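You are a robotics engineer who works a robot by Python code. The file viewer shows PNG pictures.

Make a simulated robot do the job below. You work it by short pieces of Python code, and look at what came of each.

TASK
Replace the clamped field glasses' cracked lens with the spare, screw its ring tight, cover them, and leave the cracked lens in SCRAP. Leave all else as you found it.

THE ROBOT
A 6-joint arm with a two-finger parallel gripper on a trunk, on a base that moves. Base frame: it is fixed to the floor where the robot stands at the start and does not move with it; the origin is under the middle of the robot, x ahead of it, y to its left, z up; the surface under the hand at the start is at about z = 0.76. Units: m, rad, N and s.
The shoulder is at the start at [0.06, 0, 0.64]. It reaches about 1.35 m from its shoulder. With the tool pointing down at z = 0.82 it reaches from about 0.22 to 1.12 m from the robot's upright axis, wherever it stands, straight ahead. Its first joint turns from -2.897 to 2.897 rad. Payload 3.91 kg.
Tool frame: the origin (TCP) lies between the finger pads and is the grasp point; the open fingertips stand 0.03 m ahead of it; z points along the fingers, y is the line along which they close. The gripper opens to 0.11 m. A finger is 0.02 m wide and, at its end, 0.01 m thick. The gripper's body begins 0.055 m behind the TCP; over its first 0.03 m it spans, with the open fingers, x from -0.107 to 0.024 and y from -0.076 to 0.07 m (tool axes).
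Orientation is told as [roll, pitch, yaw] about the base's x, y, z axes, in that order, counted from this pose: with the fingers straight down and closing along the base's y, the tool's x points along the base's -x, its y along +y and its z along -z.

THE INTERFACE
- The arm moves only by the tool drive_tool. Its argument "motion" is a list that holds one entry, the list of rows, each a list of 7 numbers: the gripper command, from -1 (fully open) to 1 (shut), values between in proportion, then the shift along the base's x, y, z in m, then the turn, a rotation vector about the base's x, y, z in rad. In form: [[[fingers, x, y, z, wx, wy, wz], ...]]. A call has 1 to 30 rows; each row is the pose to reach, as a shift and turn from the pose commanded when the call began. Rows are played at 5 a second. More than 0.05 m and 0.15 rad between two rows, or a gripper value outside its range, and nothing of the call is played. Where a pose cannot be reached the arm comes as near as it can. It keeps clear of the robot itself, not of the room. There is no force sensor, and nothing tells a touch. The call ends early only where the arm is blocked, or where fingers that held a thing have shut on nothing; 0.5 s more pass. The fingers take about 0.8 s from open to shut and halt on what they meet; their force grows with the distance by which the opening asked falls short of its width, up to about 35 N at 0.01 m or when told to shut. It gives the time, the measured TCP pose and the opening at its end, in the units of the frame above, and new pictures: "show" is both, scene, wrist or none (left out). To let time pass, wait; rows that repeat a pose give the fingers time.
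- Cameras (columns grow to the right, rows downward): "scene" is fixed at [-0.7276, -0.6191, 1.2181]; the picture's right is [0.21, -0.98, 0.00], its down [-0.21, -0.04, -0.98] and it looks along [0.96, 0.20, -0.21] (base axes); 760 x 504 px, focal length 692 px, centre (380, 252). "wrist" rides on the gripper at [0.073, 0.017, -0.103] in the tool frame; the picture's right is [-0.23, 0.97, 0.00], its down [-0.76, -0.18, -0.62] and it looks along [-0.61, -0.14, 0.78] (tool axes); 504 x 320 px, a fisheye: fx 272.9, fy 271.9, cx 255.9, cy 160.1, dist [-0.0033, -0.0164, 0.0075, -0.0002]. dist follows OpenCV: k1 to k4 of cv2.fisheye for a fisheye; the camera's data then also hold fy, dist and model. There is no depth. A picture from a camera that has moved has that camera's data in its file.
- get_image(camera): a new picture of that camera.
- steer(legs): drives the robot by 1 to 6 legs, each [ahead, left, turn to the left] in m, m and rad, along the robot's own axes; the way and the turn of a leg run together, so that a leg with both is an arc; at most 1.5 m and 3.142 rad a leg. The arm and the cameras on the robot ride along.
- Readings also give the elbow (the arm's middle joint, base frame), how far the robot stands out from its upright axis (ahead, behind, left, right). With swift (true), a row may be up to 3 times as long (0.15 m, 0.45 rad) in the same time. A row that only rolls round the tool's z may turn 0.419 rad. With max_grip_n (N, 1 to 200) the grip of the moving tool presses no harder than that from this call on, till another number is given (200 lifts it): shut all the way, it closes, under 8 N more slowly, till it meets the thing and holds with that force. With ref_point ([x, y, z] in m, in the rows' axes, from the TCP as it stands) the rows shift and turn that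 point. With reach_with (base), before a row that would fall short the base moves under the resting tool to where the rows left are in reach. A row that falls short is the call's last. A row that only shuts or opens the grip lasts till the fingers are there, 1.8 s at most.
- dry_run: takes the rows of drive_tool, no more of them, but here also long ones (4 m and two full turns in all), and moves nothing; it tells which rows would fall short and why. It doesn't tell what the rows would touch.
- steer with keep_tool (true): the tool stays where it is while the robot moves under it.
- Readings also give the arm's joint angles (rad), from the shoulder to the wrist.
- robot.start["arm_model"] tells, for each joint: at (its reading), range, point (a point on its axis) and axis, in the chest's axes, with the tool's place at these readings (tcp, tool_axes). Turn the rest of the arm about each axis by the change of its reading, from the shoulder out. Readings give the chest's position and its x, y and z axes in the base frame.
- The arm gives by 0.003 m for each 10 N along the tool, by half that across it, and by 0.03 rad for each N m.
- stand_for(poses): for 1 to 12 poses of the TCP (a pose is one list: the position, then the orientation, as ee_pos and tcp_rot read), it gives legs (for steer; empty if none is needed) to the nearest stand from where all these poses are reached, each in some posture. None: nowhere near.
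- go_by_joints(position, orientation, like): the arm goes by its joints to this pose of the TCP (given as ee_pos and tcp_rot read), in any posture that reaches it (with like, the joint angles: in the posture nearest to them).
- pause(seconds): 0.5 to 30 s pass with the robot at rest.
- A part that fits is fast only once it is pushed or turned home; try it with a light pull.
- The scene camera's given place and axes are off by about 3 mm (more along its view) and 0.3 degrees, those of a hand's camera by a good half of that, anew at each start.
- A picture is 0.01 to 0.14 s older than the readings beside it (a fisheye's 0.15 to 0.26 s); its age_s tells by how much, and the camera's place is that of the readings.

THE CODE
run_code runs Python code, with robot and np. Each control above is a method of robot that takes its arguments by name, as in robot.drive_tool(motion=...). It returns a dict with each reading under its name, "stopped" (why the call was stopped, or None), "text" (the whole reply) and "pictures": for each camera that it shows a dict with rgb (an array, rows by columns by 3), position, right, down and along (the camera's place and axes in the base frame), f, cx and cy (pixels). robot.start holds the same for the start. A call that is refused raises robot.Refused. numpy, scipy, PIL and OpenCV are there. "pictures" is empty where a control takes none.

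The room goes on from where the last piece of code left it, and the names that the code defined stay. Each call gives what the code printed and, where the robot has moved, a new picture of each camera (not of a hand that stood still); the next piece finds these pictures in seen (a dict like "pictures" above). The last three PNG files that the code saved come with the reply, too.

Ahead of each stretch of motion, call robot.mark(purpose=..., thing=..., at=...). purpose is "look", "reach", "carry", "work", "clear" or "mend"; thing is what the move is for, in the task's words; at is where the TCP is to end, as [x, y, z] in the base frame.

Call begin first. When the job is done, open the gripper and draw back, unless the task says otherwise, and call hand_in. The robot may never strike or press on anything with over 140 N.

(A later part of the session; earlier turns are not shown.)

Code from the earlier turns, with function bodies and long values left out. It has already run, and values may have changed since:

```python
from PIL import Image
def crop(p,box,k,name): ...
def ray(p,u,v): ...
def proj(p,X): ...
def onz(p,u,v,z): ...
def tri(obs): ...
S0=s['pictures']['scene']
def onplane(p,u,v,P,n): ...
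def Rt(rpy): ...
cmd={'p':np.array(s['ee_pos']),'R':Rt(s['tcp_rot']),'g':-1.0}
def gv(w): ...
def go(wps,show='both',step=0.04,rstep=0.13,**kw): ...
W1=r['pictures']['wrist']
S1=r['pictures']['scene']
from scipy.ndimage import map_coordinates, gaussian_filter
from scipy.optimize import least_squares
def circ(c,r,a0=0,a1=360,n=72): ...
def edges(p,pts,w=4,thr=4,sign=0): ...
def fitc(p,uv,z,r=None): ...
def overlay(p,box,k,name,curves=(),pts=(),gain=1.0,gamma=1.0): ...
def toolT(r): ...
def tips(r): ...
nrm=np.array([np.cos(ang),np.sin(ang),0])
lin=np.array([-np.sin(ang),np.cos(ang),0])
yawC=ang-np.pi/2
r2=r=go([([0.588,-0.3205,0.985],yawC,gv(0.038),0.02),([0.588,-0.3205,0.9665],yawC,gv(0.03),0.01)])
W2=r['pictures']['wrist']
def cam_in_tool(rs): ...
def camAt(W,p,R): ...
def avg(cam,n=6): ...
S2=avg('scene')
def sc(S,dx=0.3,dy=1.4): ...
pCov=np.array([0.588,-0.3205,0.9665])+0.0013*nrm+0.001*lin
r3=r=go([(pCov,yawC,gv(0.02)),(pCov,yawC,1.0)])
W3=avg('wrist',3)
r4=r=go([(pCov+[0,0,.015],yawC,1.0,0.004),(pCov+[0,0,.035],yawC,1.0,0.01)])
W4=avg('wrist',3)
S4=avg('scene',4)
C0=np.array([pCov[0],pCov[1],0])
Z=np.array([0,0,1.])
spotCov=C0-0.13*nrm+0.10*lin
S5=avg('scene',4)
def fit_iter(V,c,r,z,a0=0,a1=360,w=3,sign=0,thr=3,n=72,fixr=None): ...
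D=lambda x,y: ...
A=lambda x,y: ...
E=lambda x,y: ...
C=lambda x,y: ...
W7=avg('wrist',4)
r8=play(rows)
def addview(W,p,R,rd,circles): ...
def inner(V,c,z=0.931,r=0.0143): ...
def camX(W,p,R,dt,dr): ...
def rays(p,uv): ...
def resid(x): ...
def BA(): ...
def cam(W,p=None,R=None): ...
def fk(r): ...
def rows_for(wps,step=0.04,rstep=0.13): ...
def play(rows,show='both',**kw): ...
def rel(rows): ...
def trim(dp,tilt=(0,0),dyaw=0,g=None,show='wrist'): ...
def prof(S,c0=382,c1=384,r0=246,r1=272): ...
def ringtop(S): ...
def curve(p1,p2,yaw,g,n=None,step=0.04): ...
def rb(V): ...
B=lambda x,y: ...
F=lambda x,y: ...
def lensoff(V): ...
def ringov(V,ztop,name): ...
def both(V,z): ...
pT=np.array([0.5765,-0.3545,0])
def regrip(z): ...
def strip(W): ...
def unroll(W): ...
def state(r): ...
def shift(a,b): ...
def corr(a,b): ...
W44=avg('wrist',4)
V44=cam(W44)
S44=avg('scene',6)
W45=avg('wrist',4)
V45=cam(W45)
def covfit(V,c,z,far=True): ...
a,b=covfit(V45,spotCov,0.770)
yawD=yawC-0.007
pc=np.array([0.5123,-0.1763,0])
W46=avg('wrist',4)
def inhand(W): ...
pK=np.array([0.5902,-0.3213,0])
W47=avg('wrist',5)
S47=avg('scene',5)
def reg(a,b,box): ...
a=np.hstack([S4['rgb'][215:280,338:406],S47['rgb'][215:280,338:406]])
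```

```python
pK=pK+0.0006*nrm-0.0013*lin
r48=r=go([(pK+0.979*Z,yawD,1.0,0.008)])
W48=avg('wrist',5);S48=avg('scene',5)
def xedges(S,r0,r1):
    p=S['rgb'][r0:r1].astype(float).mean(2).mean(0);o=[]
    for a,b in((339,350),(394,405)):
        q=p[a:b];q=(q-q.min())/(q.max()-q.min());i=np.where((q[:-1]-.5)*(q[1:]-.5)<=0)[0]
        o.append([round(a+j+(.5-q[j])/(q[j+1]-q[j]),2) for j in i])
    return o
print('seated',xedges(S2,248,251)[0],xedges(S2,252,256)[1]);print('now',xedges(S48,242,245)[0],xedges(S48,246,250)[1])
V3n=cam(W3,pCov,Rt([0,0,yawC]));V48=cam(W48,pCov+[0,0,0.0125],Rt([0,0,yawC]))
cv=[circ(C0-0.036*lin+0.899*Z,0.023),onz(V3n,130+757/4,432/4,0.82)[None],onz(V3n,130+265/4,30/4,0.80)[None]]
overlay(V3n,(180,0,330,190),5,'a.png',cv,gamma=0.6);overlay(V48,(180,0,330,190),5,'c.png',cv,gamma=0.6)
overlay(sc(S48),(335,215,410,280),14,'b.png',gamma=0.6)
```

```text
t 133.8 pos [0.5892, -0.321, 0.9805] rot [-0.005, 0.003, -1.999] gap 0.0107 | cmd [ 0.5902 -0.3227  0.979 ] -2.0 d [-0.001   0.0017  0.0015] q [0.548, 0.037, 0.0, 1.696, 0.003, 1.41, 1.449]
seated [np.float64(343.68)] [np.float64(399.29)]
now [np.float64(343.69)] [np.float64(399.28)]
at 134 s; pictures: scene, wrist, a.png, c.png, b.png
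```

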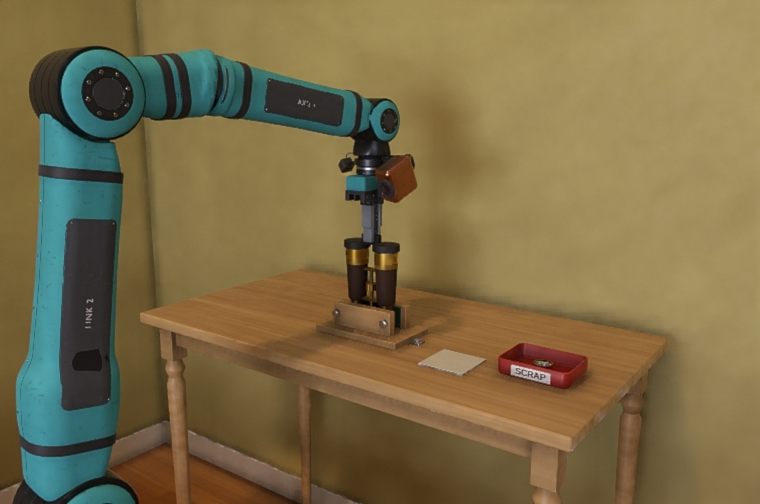

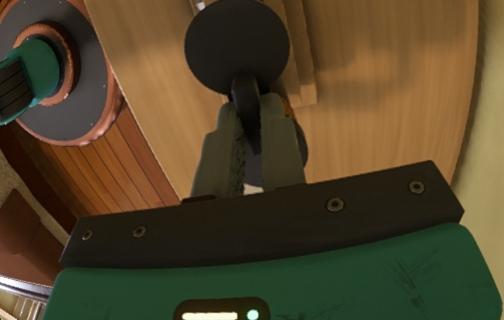

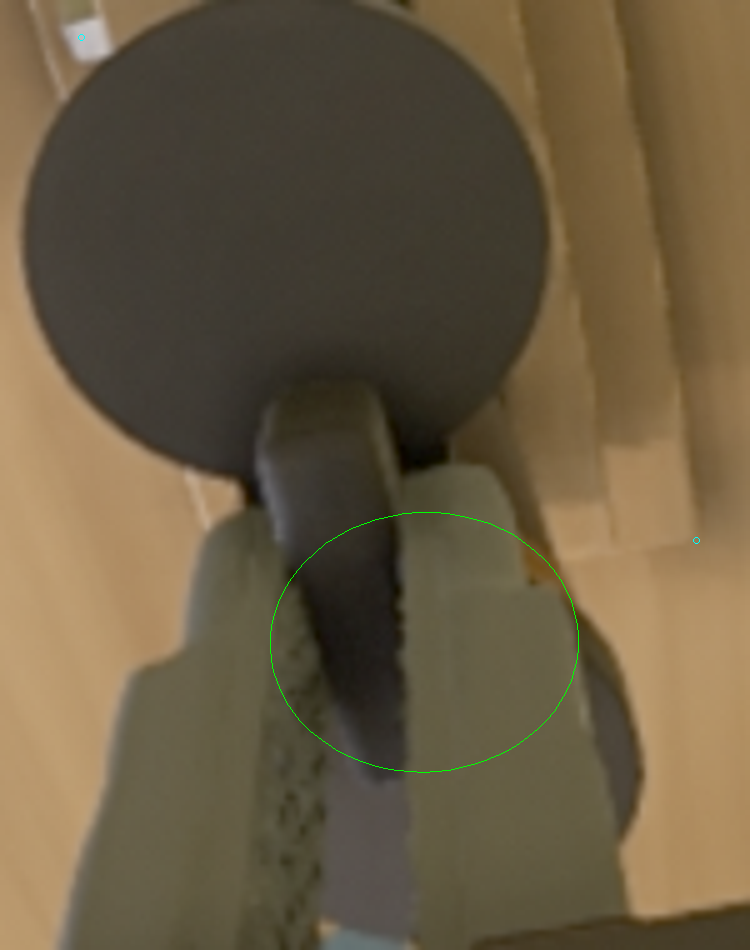

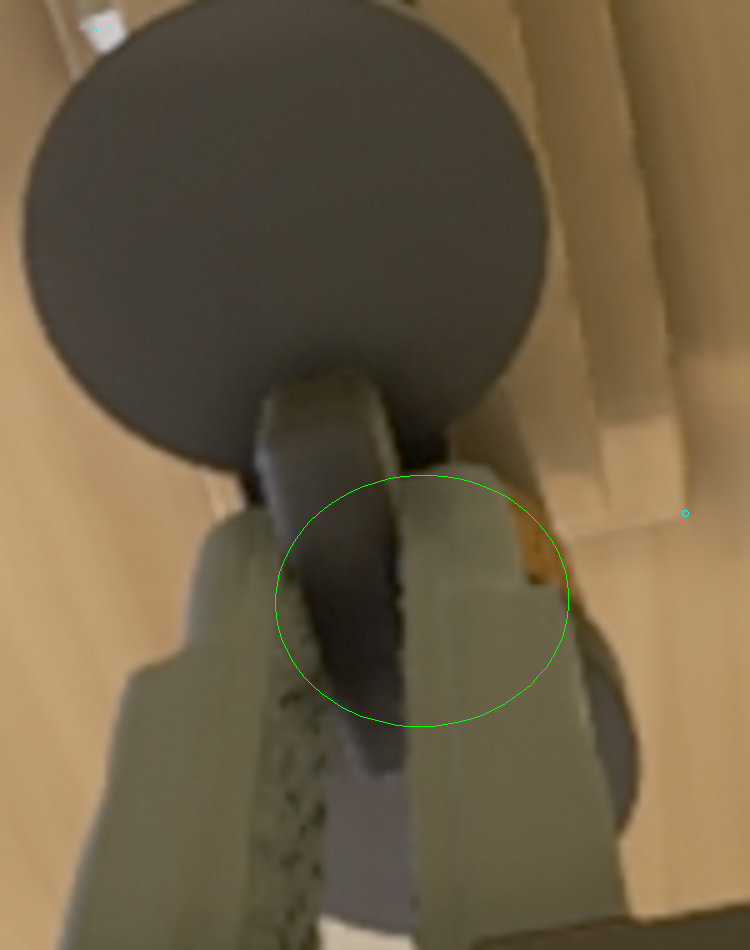

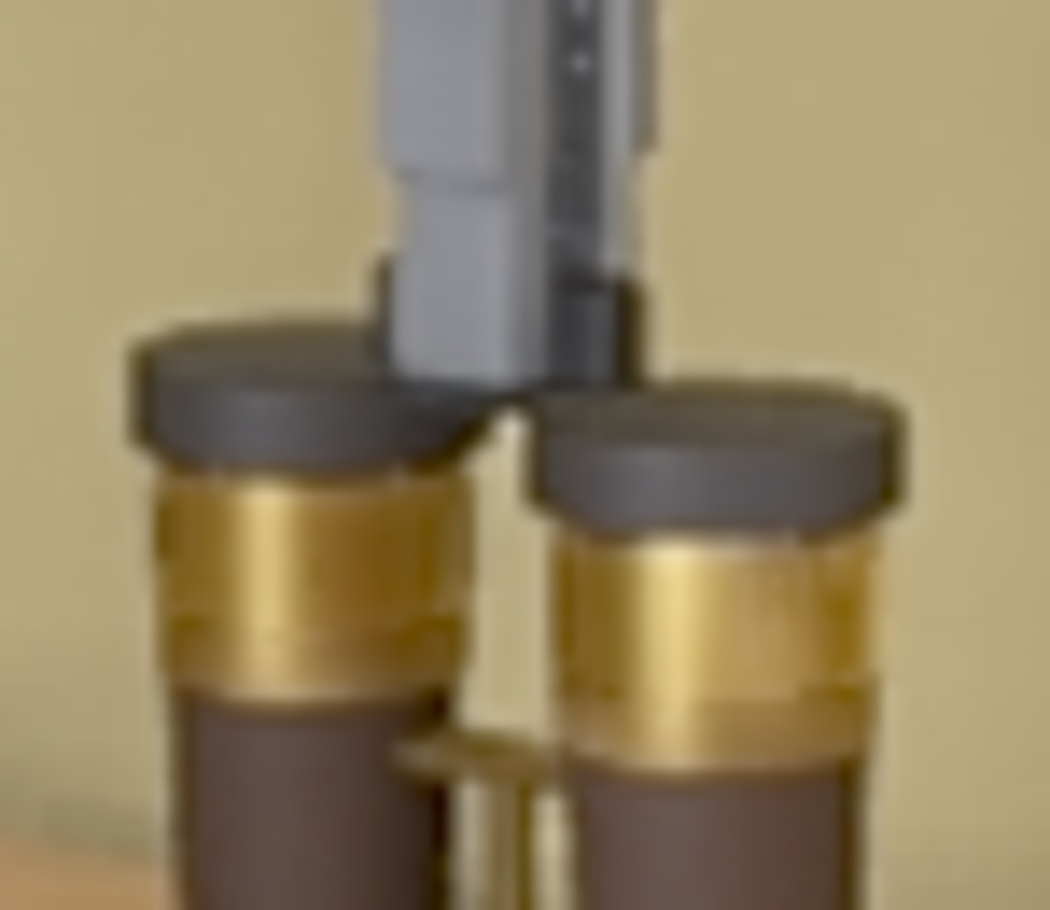

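```python
pK=pK+0.0003*nrm+0.0002*lin
robot.mark(purpose='work',thing='cover of the field glasses',at=list(pK+0.9605*Z))
r49=r=go([(pK+0.9605*Z,yawD,1.0,0.003)])
W49=avg('wrist',5);S49=avg('scene',6);inhand(W49)
def covpos(S): print('L cap',reg(S2,S,(340,240,356,256)),'R cap',reg(S2,S,(385,245,403,261)))
covpos(S49)
overlay(sc(S49),(335,215,410,280),14,'b.png',gamma=0.6)
```

```text
t 135.4 pos [0.5877, -0.321, 0.9675] rot [-0.003, 0.002, -1.997] gap 0.0107 | cmd [ 0.5906 -0.3227  0.9605] -2.0 d [-0.0029  0.0017  0.007 ] q [0.546, 0.038, 0.0, 1.717, 0.002, 1.386, 1.45]
in hand: nrm -0.0 lin 0.03721 r 0.02735
L cap (array([-0.31,  0.04]), np.float32(0.11)) R cap (array([-0.25,  0.04]), np.float32(0.07))
at 135 s; pictures: scene, wrist, b.png
```

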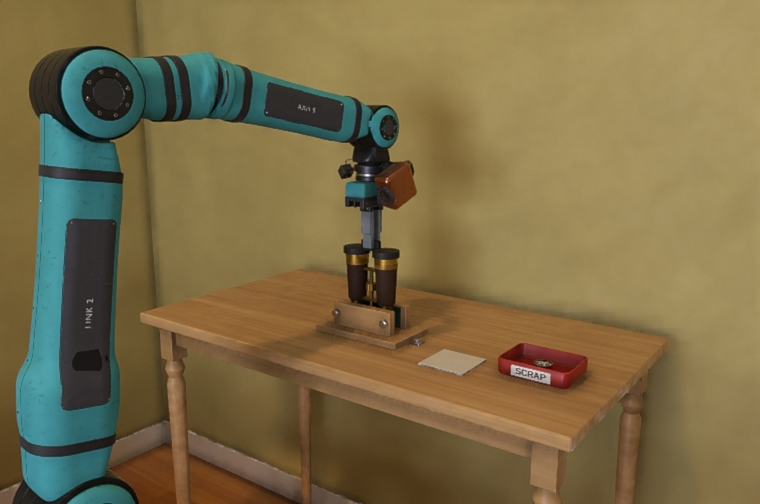

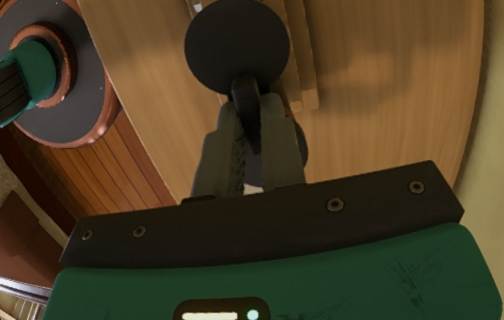

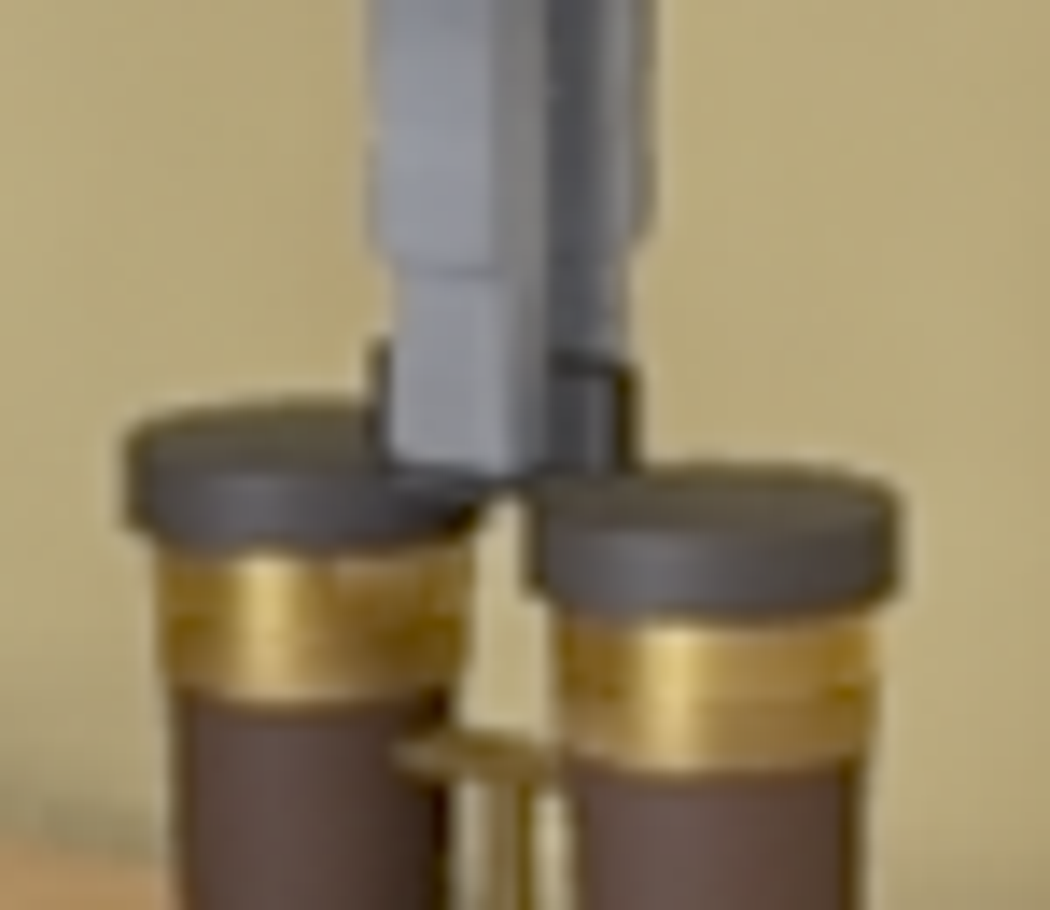

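```python
r50=r=go([(pK+0.9685*Z,yawD,1.0,0.003)])
W50=avg('wrist',4);S50=avg('scene',6);inhand(W50);covpos(S50)
overlay(sc(S50),(335,215,410,280),14,'b.png',gamma=0.6)
```

```text
t 136.4 pos [0.5879, -0.3202, 0.9704] rot [-0.005, 0.0, -1.997] gap 0.0107 | cmd [ 0.5906 -0.3227  0.9685] -2.0 d [-0.0027  0.0025  0.0019] q [0.546, 0.038, 0.0, 1.712, 0.0, 1.393, 1.45]
in hand: nrm -2e-05 lin 0.03723 r 0.02735
L cap (array([-0.13, -0.98]), np.float32(0.08)) R cap (array([-0.14, -1.01]), np.float32(0.07))
at 136 s; pictures: scene, wrist, b.png
```

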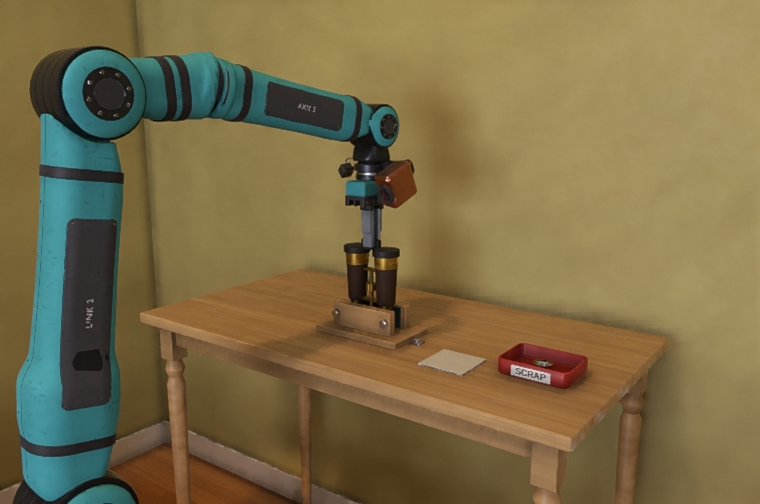

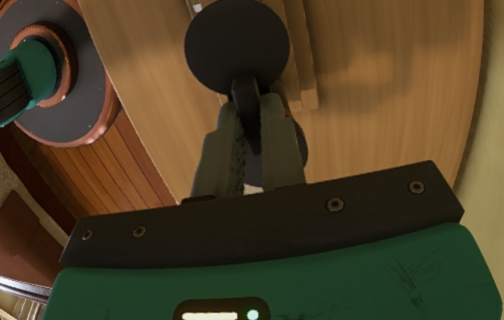

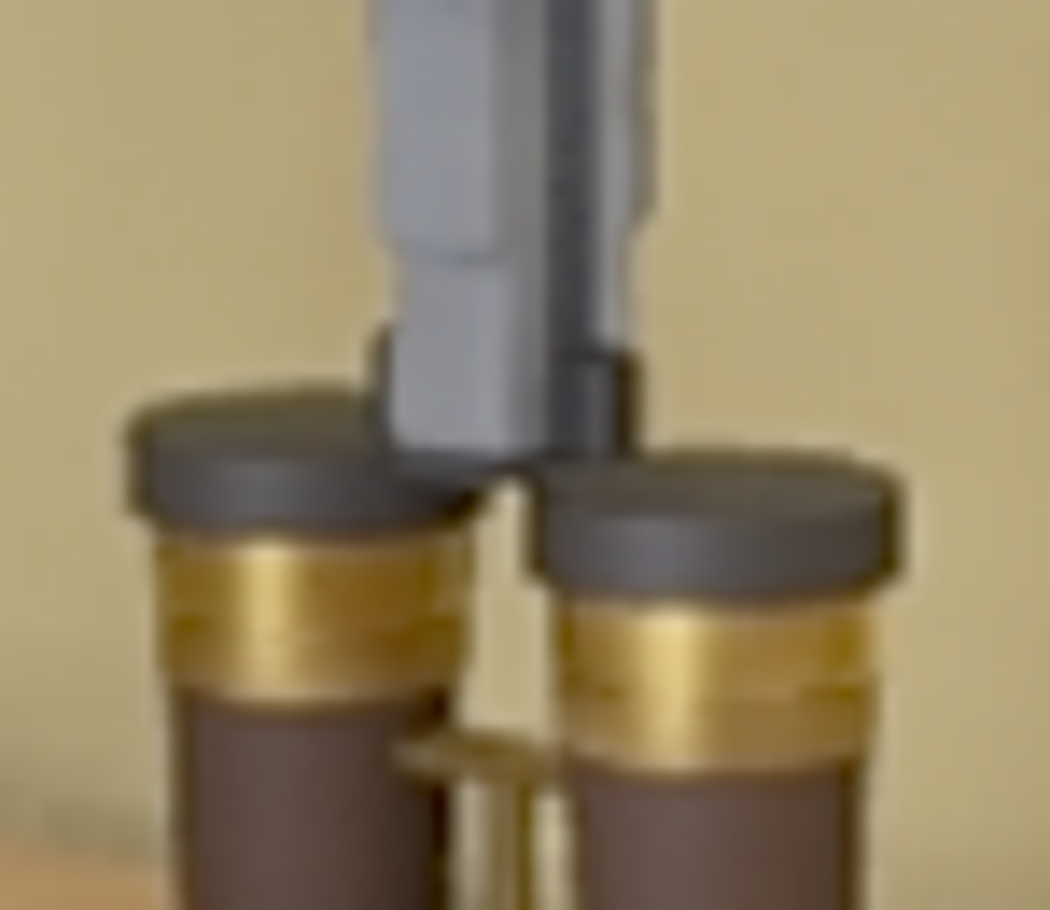

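```python
for S in (S0,S1,r2['pictures']['scene'],r3['pictures']['scene']): covpos(S)
print(r2['text']);print(r3['text']);print(r4['text']);print(r49['text']);print(r50['text'])
# cover against the clamp in the wrist pictures, before and after the first grip
for bx in [(192,0,206,12),(304,98,324,114)]: print(reg(W2,W3,bx),reg(W3,W49,bx))
inhand(W2);inhand(W3)
```

```text
L cap (array([-0.03, -0.01]), np.float32(0.04)) R cap (array([0.  , 0.02]), np.float32(0.04))
L cap (array([-0.01,  0.  ]), np.float32(0.02)) R cap (array([0.01, 0.01]), np.float32(0.02))
L cap (array([-0.01, -0.  ]), np.float32(0.02)) R cap (array([0., 0.]), np.float32(0.02))
L cap (array([-0.48, -0.02]), np.float32(0.13)) R cap (array([-0.32, -0.31]), np.float32(0.13))
time_s: 5.8
ee_pos: [0.5868, -0.3201, 0.9685]
tcp_rot: [-0.006, 0.001, -1.997]
finger_gap: 0.0301
joint angles: [0.548, 0.037, 0.0, 1.719, 0.002, 1.389, 1.449]
elbow: [0.1167, -0.0396, 1.2358]
joints allow a turn about the tool's z of: [1.571, -4.363]
robot x, y, heading: [0.0028, -0.0011, 0.0]
stands out: [0.658, 0.305, 0.305, 0.425]
chest position: [0.0625, -0.0007, 0.6388]
chest axes: [[1.0, 0.0, -0.0029], [0.0, 1.0, 0.0012], [0.0029, -0.0012, 1.0]]
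time_s: 6.4
ee_pos: [0.5872, -0.3204, 0.9686]
tcp_rot: [-0.002, -0.006, -1.997]
finger_gap: 0.0108
joint angles: [0.543, 0.037, 0.0, 1.719, -0.005, 1.384, 1.456]
elbow: [0.1167, -0.0396, 1.2358]
joints allow a turn about the tool's z of: [1.571, -4.363]
robot x, y, heading: [0.0028, -0.0011, 0.0]
stands out: [0.659, 0.305, 0.305, 0.424]
chest position: [0.0624, -0.0008, 0.6388]
chest axes: [[1.0, -0.0002, -0.0028], [0.0002, 1.0, 0.0014], [0.0028, -0.0014, 1.0]]
time_s: 8.1
ee_pos: [0.5881, -0.3189, 1.0017]
tcp_rot: [-0.004, -0.006, -1.997]
finger_gap: 0.0108
joint angles: [0.543, 0.031, 0.0, 1.663, -0.005, 1.447, 1.456]
elbow: [0.1175, -0.0319, 1.2303]
joints allow a turn about the tool's z of: [1.571, -4.363]
robot x, y, heading: [0.0028, -0.0011, 0.0]
stands out: [0.659, 0.305, 0.305, 0.423]
chest position: [0.0625, -0.0007, 0.6388]
chest axes: [[1.0, 0.0, -0.0029], [0.0, 1.0, 0.0012], [0.0029, -0.0012, 1.0]]
time_s: 135.4
ee_pos: [0.5877, -0.321, 0.9675]
tcp_rot: [-0.003, 0.002, -1.997]
finger_gap: 0.0107
joint angles: [0.546, 0.038, 0.0, 1.717, 0.002, 1.386, 1.45]
elbow: [0.1199, -0.0366, 1.2333]
joints allow a turn about the tool's z of: [1.571, -4.363]
robot x, y, heading: [0.0028, -0.0011, 0.0]
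stands out: [0.658, 0.305, 0.305, 0.425]
chest position: [0.0618, -0.0013, 0.6393]
chest axes: [[1.0, 0.0, -0.0024], [0.0, 1.0, 0.0009], [0.0024, -0.0009, 1.0]]
time_s: 136.4
ee_pos: [0.5879, -0.3202, 0.9704]
tcp_rot: [-0.005, 0.0, -1.997]
finger_gap: 0.0107
joint angles: [0.546, 0.038, 0.0, 1.712, 0.0, 1.393, 1.45]
elbow: [0.1199, -0.0366, 1.2333]
joints allow a turn about the tool's z of: [1.571, -4.363]
robot x, y, heading: [0.0028, -0.0011, 0.0]
stands out: [0.66, 0.305, 0.305, 0.425]
chest position: [0.062, -0.0014, 0.6392]
chest axes: [[1.0, 0.0, -0.0029], [0.0, 1.0, 0.0012], [0.0029, -0.0012, 1.0]]
(array([-2.58,  0.07]), np.float32(0.17)) (array([0.13, 0.  ]), np.float32(0.3))
(array([-1.04, -0.28]), np.float32(0.4)) (array([0.47, 0.47]), np.float32(0.19))
in hand: nrm 0.00182 lin 0.03662 r 0.02697
in hand: nrm -0.00013 lin 0.03652 r 0.02744
at 136 s; pictures: none, as the robot has not moved
```

```python
pK=pK+[0,-0.0003,0]
robot.mark(purpose='work',thing='cover of the field glasses',at=list(pK+0.956*Z))
r51=r=go([(pK+0.985*Z,yawD,1.0,0.006),(pK+0.977*Z,yawD,1.0,0.004),(pK+0.956*Z,yawD,1.0,0.003)])
W51=avg('wrist',4);S51=avg('scene',6);inhand(W51);covpos(S51)
r=go([(pK+0.9655*Z,yawD,1.0,0.005)],show='none')
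r52=r=go([(pK+0.9655*Z,yawD,1.0),(pK+0.9685*Z,yawD,1.0,0.0015)],max_grip_n=1)
W52=avg('wrist',4);S52=avg('scene',6);inhand(W52);covpos(S52)
overlay(sc(S52),(335,215,410,280),14,'b.png',gamma=0.6)
```

```text
t 139.1 pos [0.588, -0.3221, 0.968] rot [-0.003, 0.0, -1.997] gap 0.0107 | cmd [ 0.5906 -0.323   0.956 ] -2.0 d [-0.0026  0.0009  0.012 ] q [0.548, 0.04, 0.0, 1.717, 0.002, 1.384, 1.449]
in hand: nrm -2e-05 lin 0.03723 r 0.02735
L cap (array([0.02, 0.09]), np.float32(0.07)) R cap (array([0.05, 0.08]), np.float32(0.06))
t 139.7 pos [0.5888, -0.3219, 0.9688] rot [-0.005, -0.001, -1.997] gap 0.0107 | cmd [ 0.5906 -0.323   0.9655] -2.0 d [-0.0018  0.0011  0.0033] q [0.548, 0.04, 0.0, 1.716, 0.0, 1.388, 1.449]
t 140.7 pos [0.5886, -0.32, 0.9703] rot [-0.007, 0.001, -1.996] gap 0.0118 | cmd [ 0.5906 -0.323   0.9685] -2.0 d [-0.002   0.003   0.0018] q [0.548, 0.038, 0.0, 1.714, 0.002, 1.393, 1.449]
in hand: nrm -0.0 lin 0.03721 r 0.02736
L cap (array([-0.25, -0.74]), np.float32(0.12)) R cap (array([-0.19, -0.7 ]), np.float32(0.11))
at 141 s; pictures: scene, wrist, b.png
```

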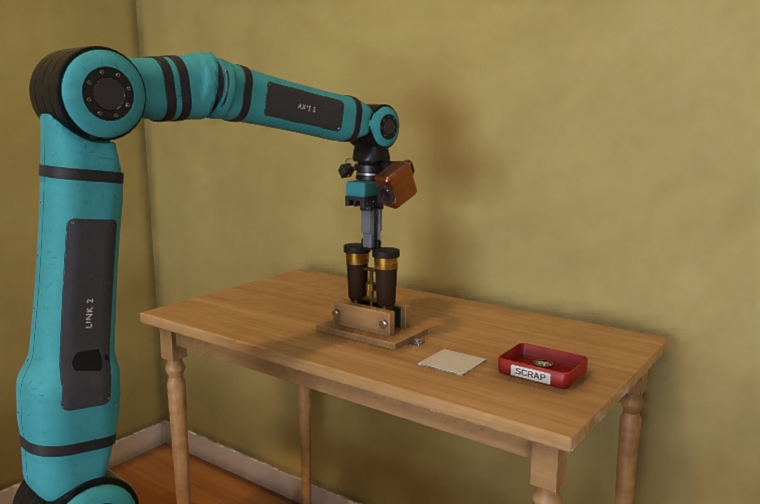

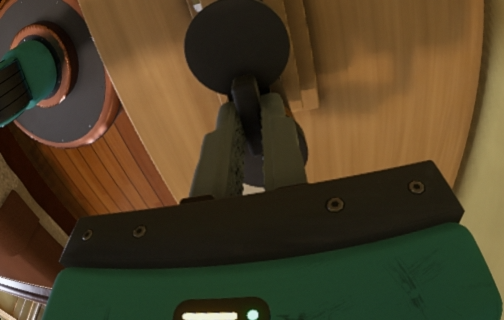

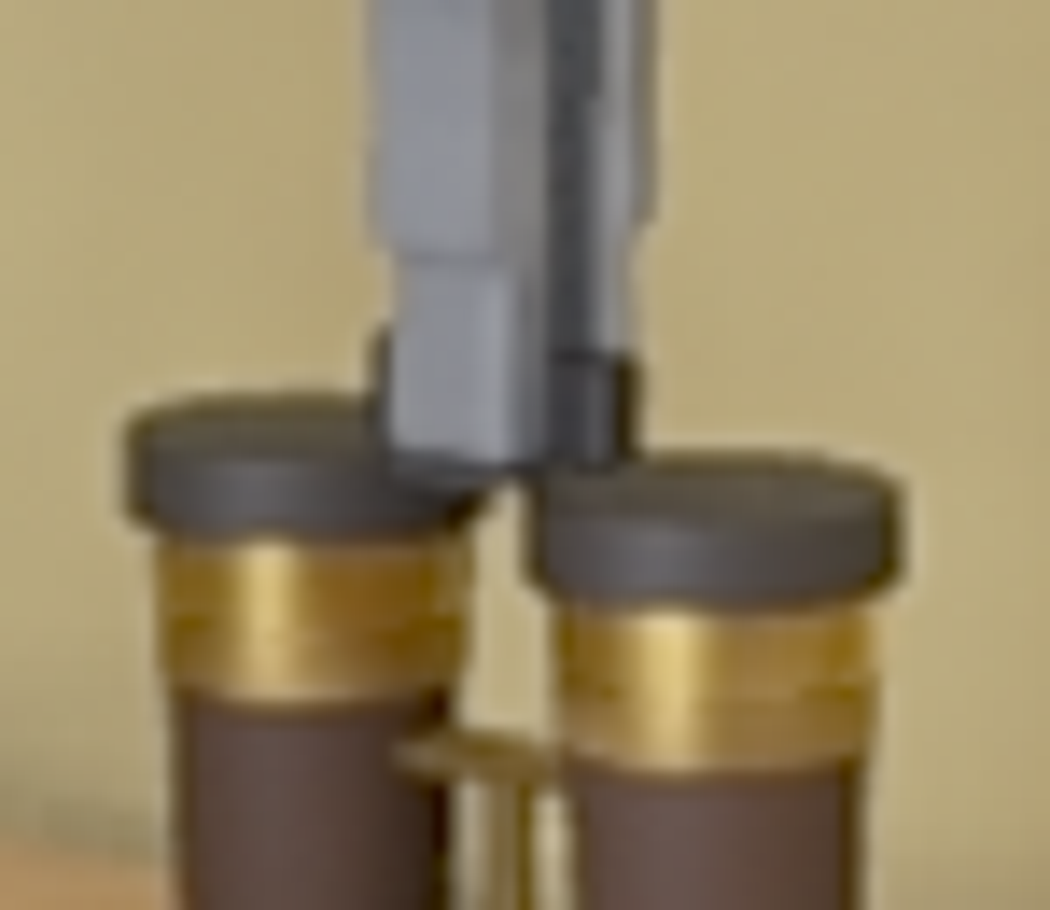

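```python
pK=pK+[0.0001,-0.0003,0]
robot.mark(purpose='work',thing='cover of the field glasses',at=list(pK+0.9615*Z))
r53=r=go([(pK+0.9615*Z,yawD,1.0,0.0025)],max_grip_n=200)
covpos(avg('scene',4))
robot.mark(purpose='clear',thing='cover of the field glasses',at=list(pK-0.05*nrm+1.08*Z))
r54=r=go([(pK+0.9658*Z,yawD,1.0),(pK+0.9658*Z,yawD,gv(0.035)),(pK+0.995*Z,yawD,gv(0.06),0.016),(pK-0.05*nrm+1.08*Z,yawD,-1.0,0.035)])
S54=avg('scene',6);W54=avg('wrist',4);covpos(S54)
for n,bx in dict(tray=(495,362,560,392),cloth=(415,366,470,380),clamp=(325,300,425,350)).items(): print(n,reg(S1,S54,bx))
a=np.hstack([S0['rgb'][232:290,338:406],S54['rgb'][232:290,338:406]]);Image.fromarray((255*(a/255)**0.7).astype(np.uint8)).resize((1360,580),Image.BICUBIC).save('a.png')
overlay(S54,(300,220,610,410),4,'b.png',gamma=0.9)
```

```text
t 141.5 pos [0.5875, -0.3213, 0.9675] rot [-0.003, 0.002, -1.997] gap 0.0109 | cmd [ 0.5907 -0.3233  0.9615] -2.0 d [-0.0032  0.002   0.006 ] q [0.548, 0.038, 0.0, 1.717, 0.002, 1.388, 1.449]
L cap (array([-0.1 ,  0.07]), np.float32(0.08)) R cap (array([-0.12,  0.05]), np.float32(0.08))
t 143.7 pos [0.5427, -0.3019, 1.0797] rot [-0.006, -0.004, -1.996] gap 0.1101 | cmd [ 0.5451 -0.3028  1.08  ] -2.0 d [-0.0024  0.0009 -0.0003] q [0.56, -0.045, 0.0, 1.602, -0.003, 1.585, 1.436]
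L cap (array([-0.1 ,  0.06]), np.float32(0.07)) R cap (array([-0.11,  0.06]), np.float32(0.08))
tray (array([0.  , 0.03]), np.float32(0.26))
cloth (array([ 0.06, -0.07]), np.float32(0.14))
clamp (array([0.01, 0.02]), np.float32(0.14))
at 144 s; pictures: scene, wrist, a.png, b.png
```

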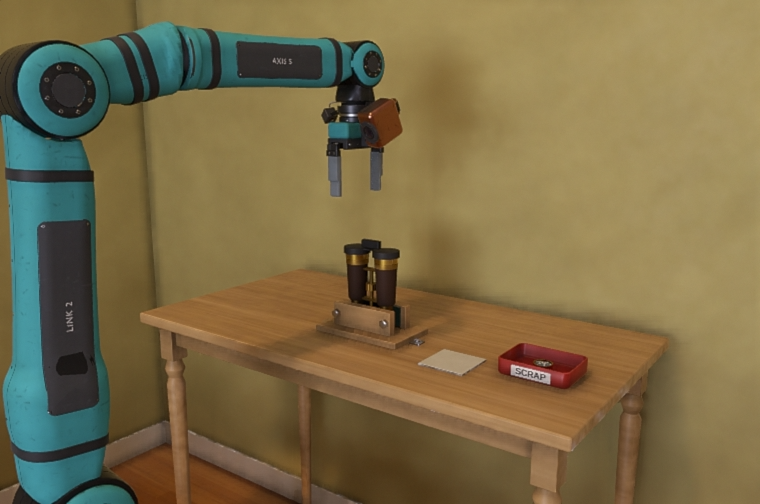

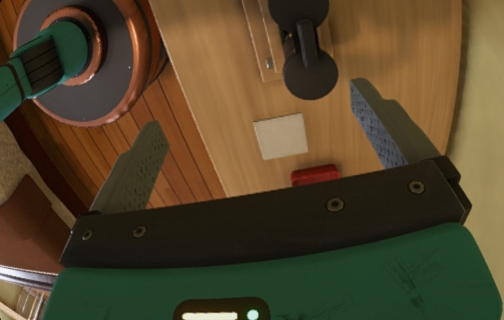

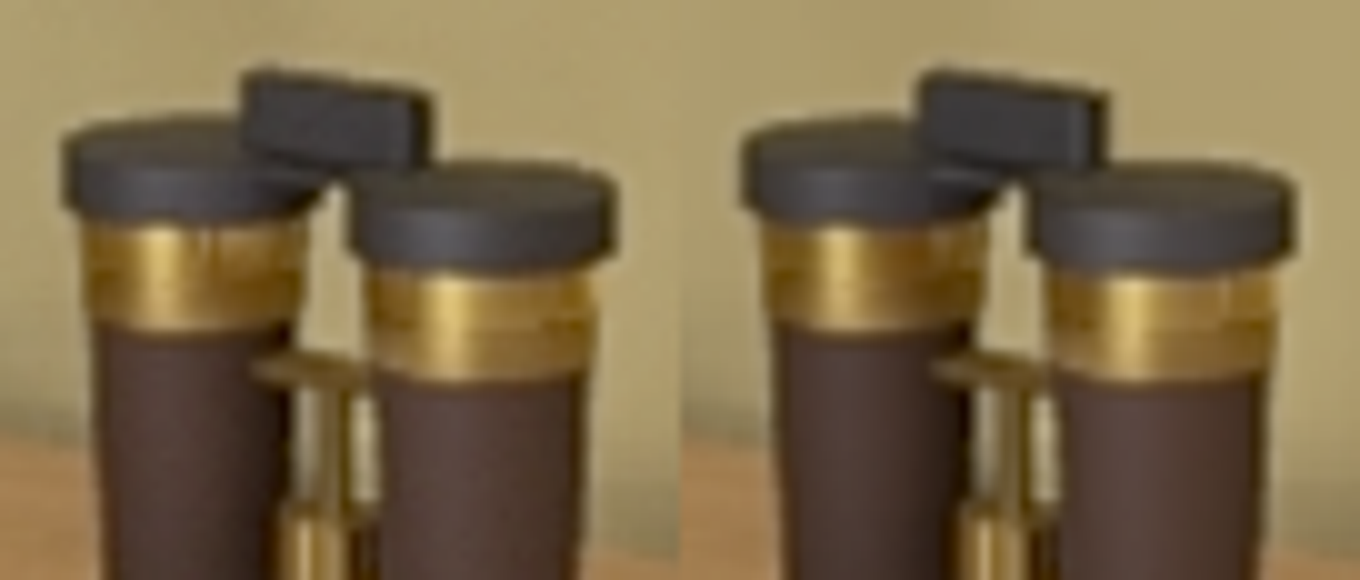

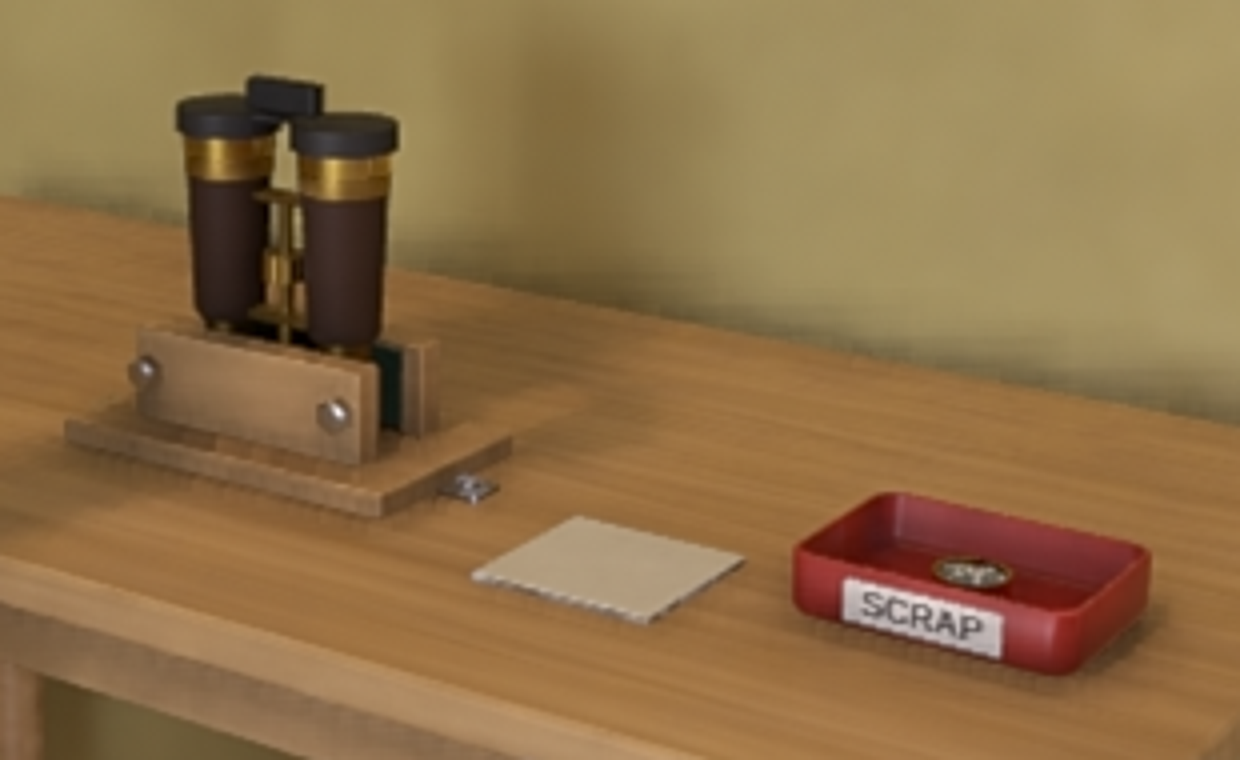

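Request:
hand_in()

```text
Handed in.
```

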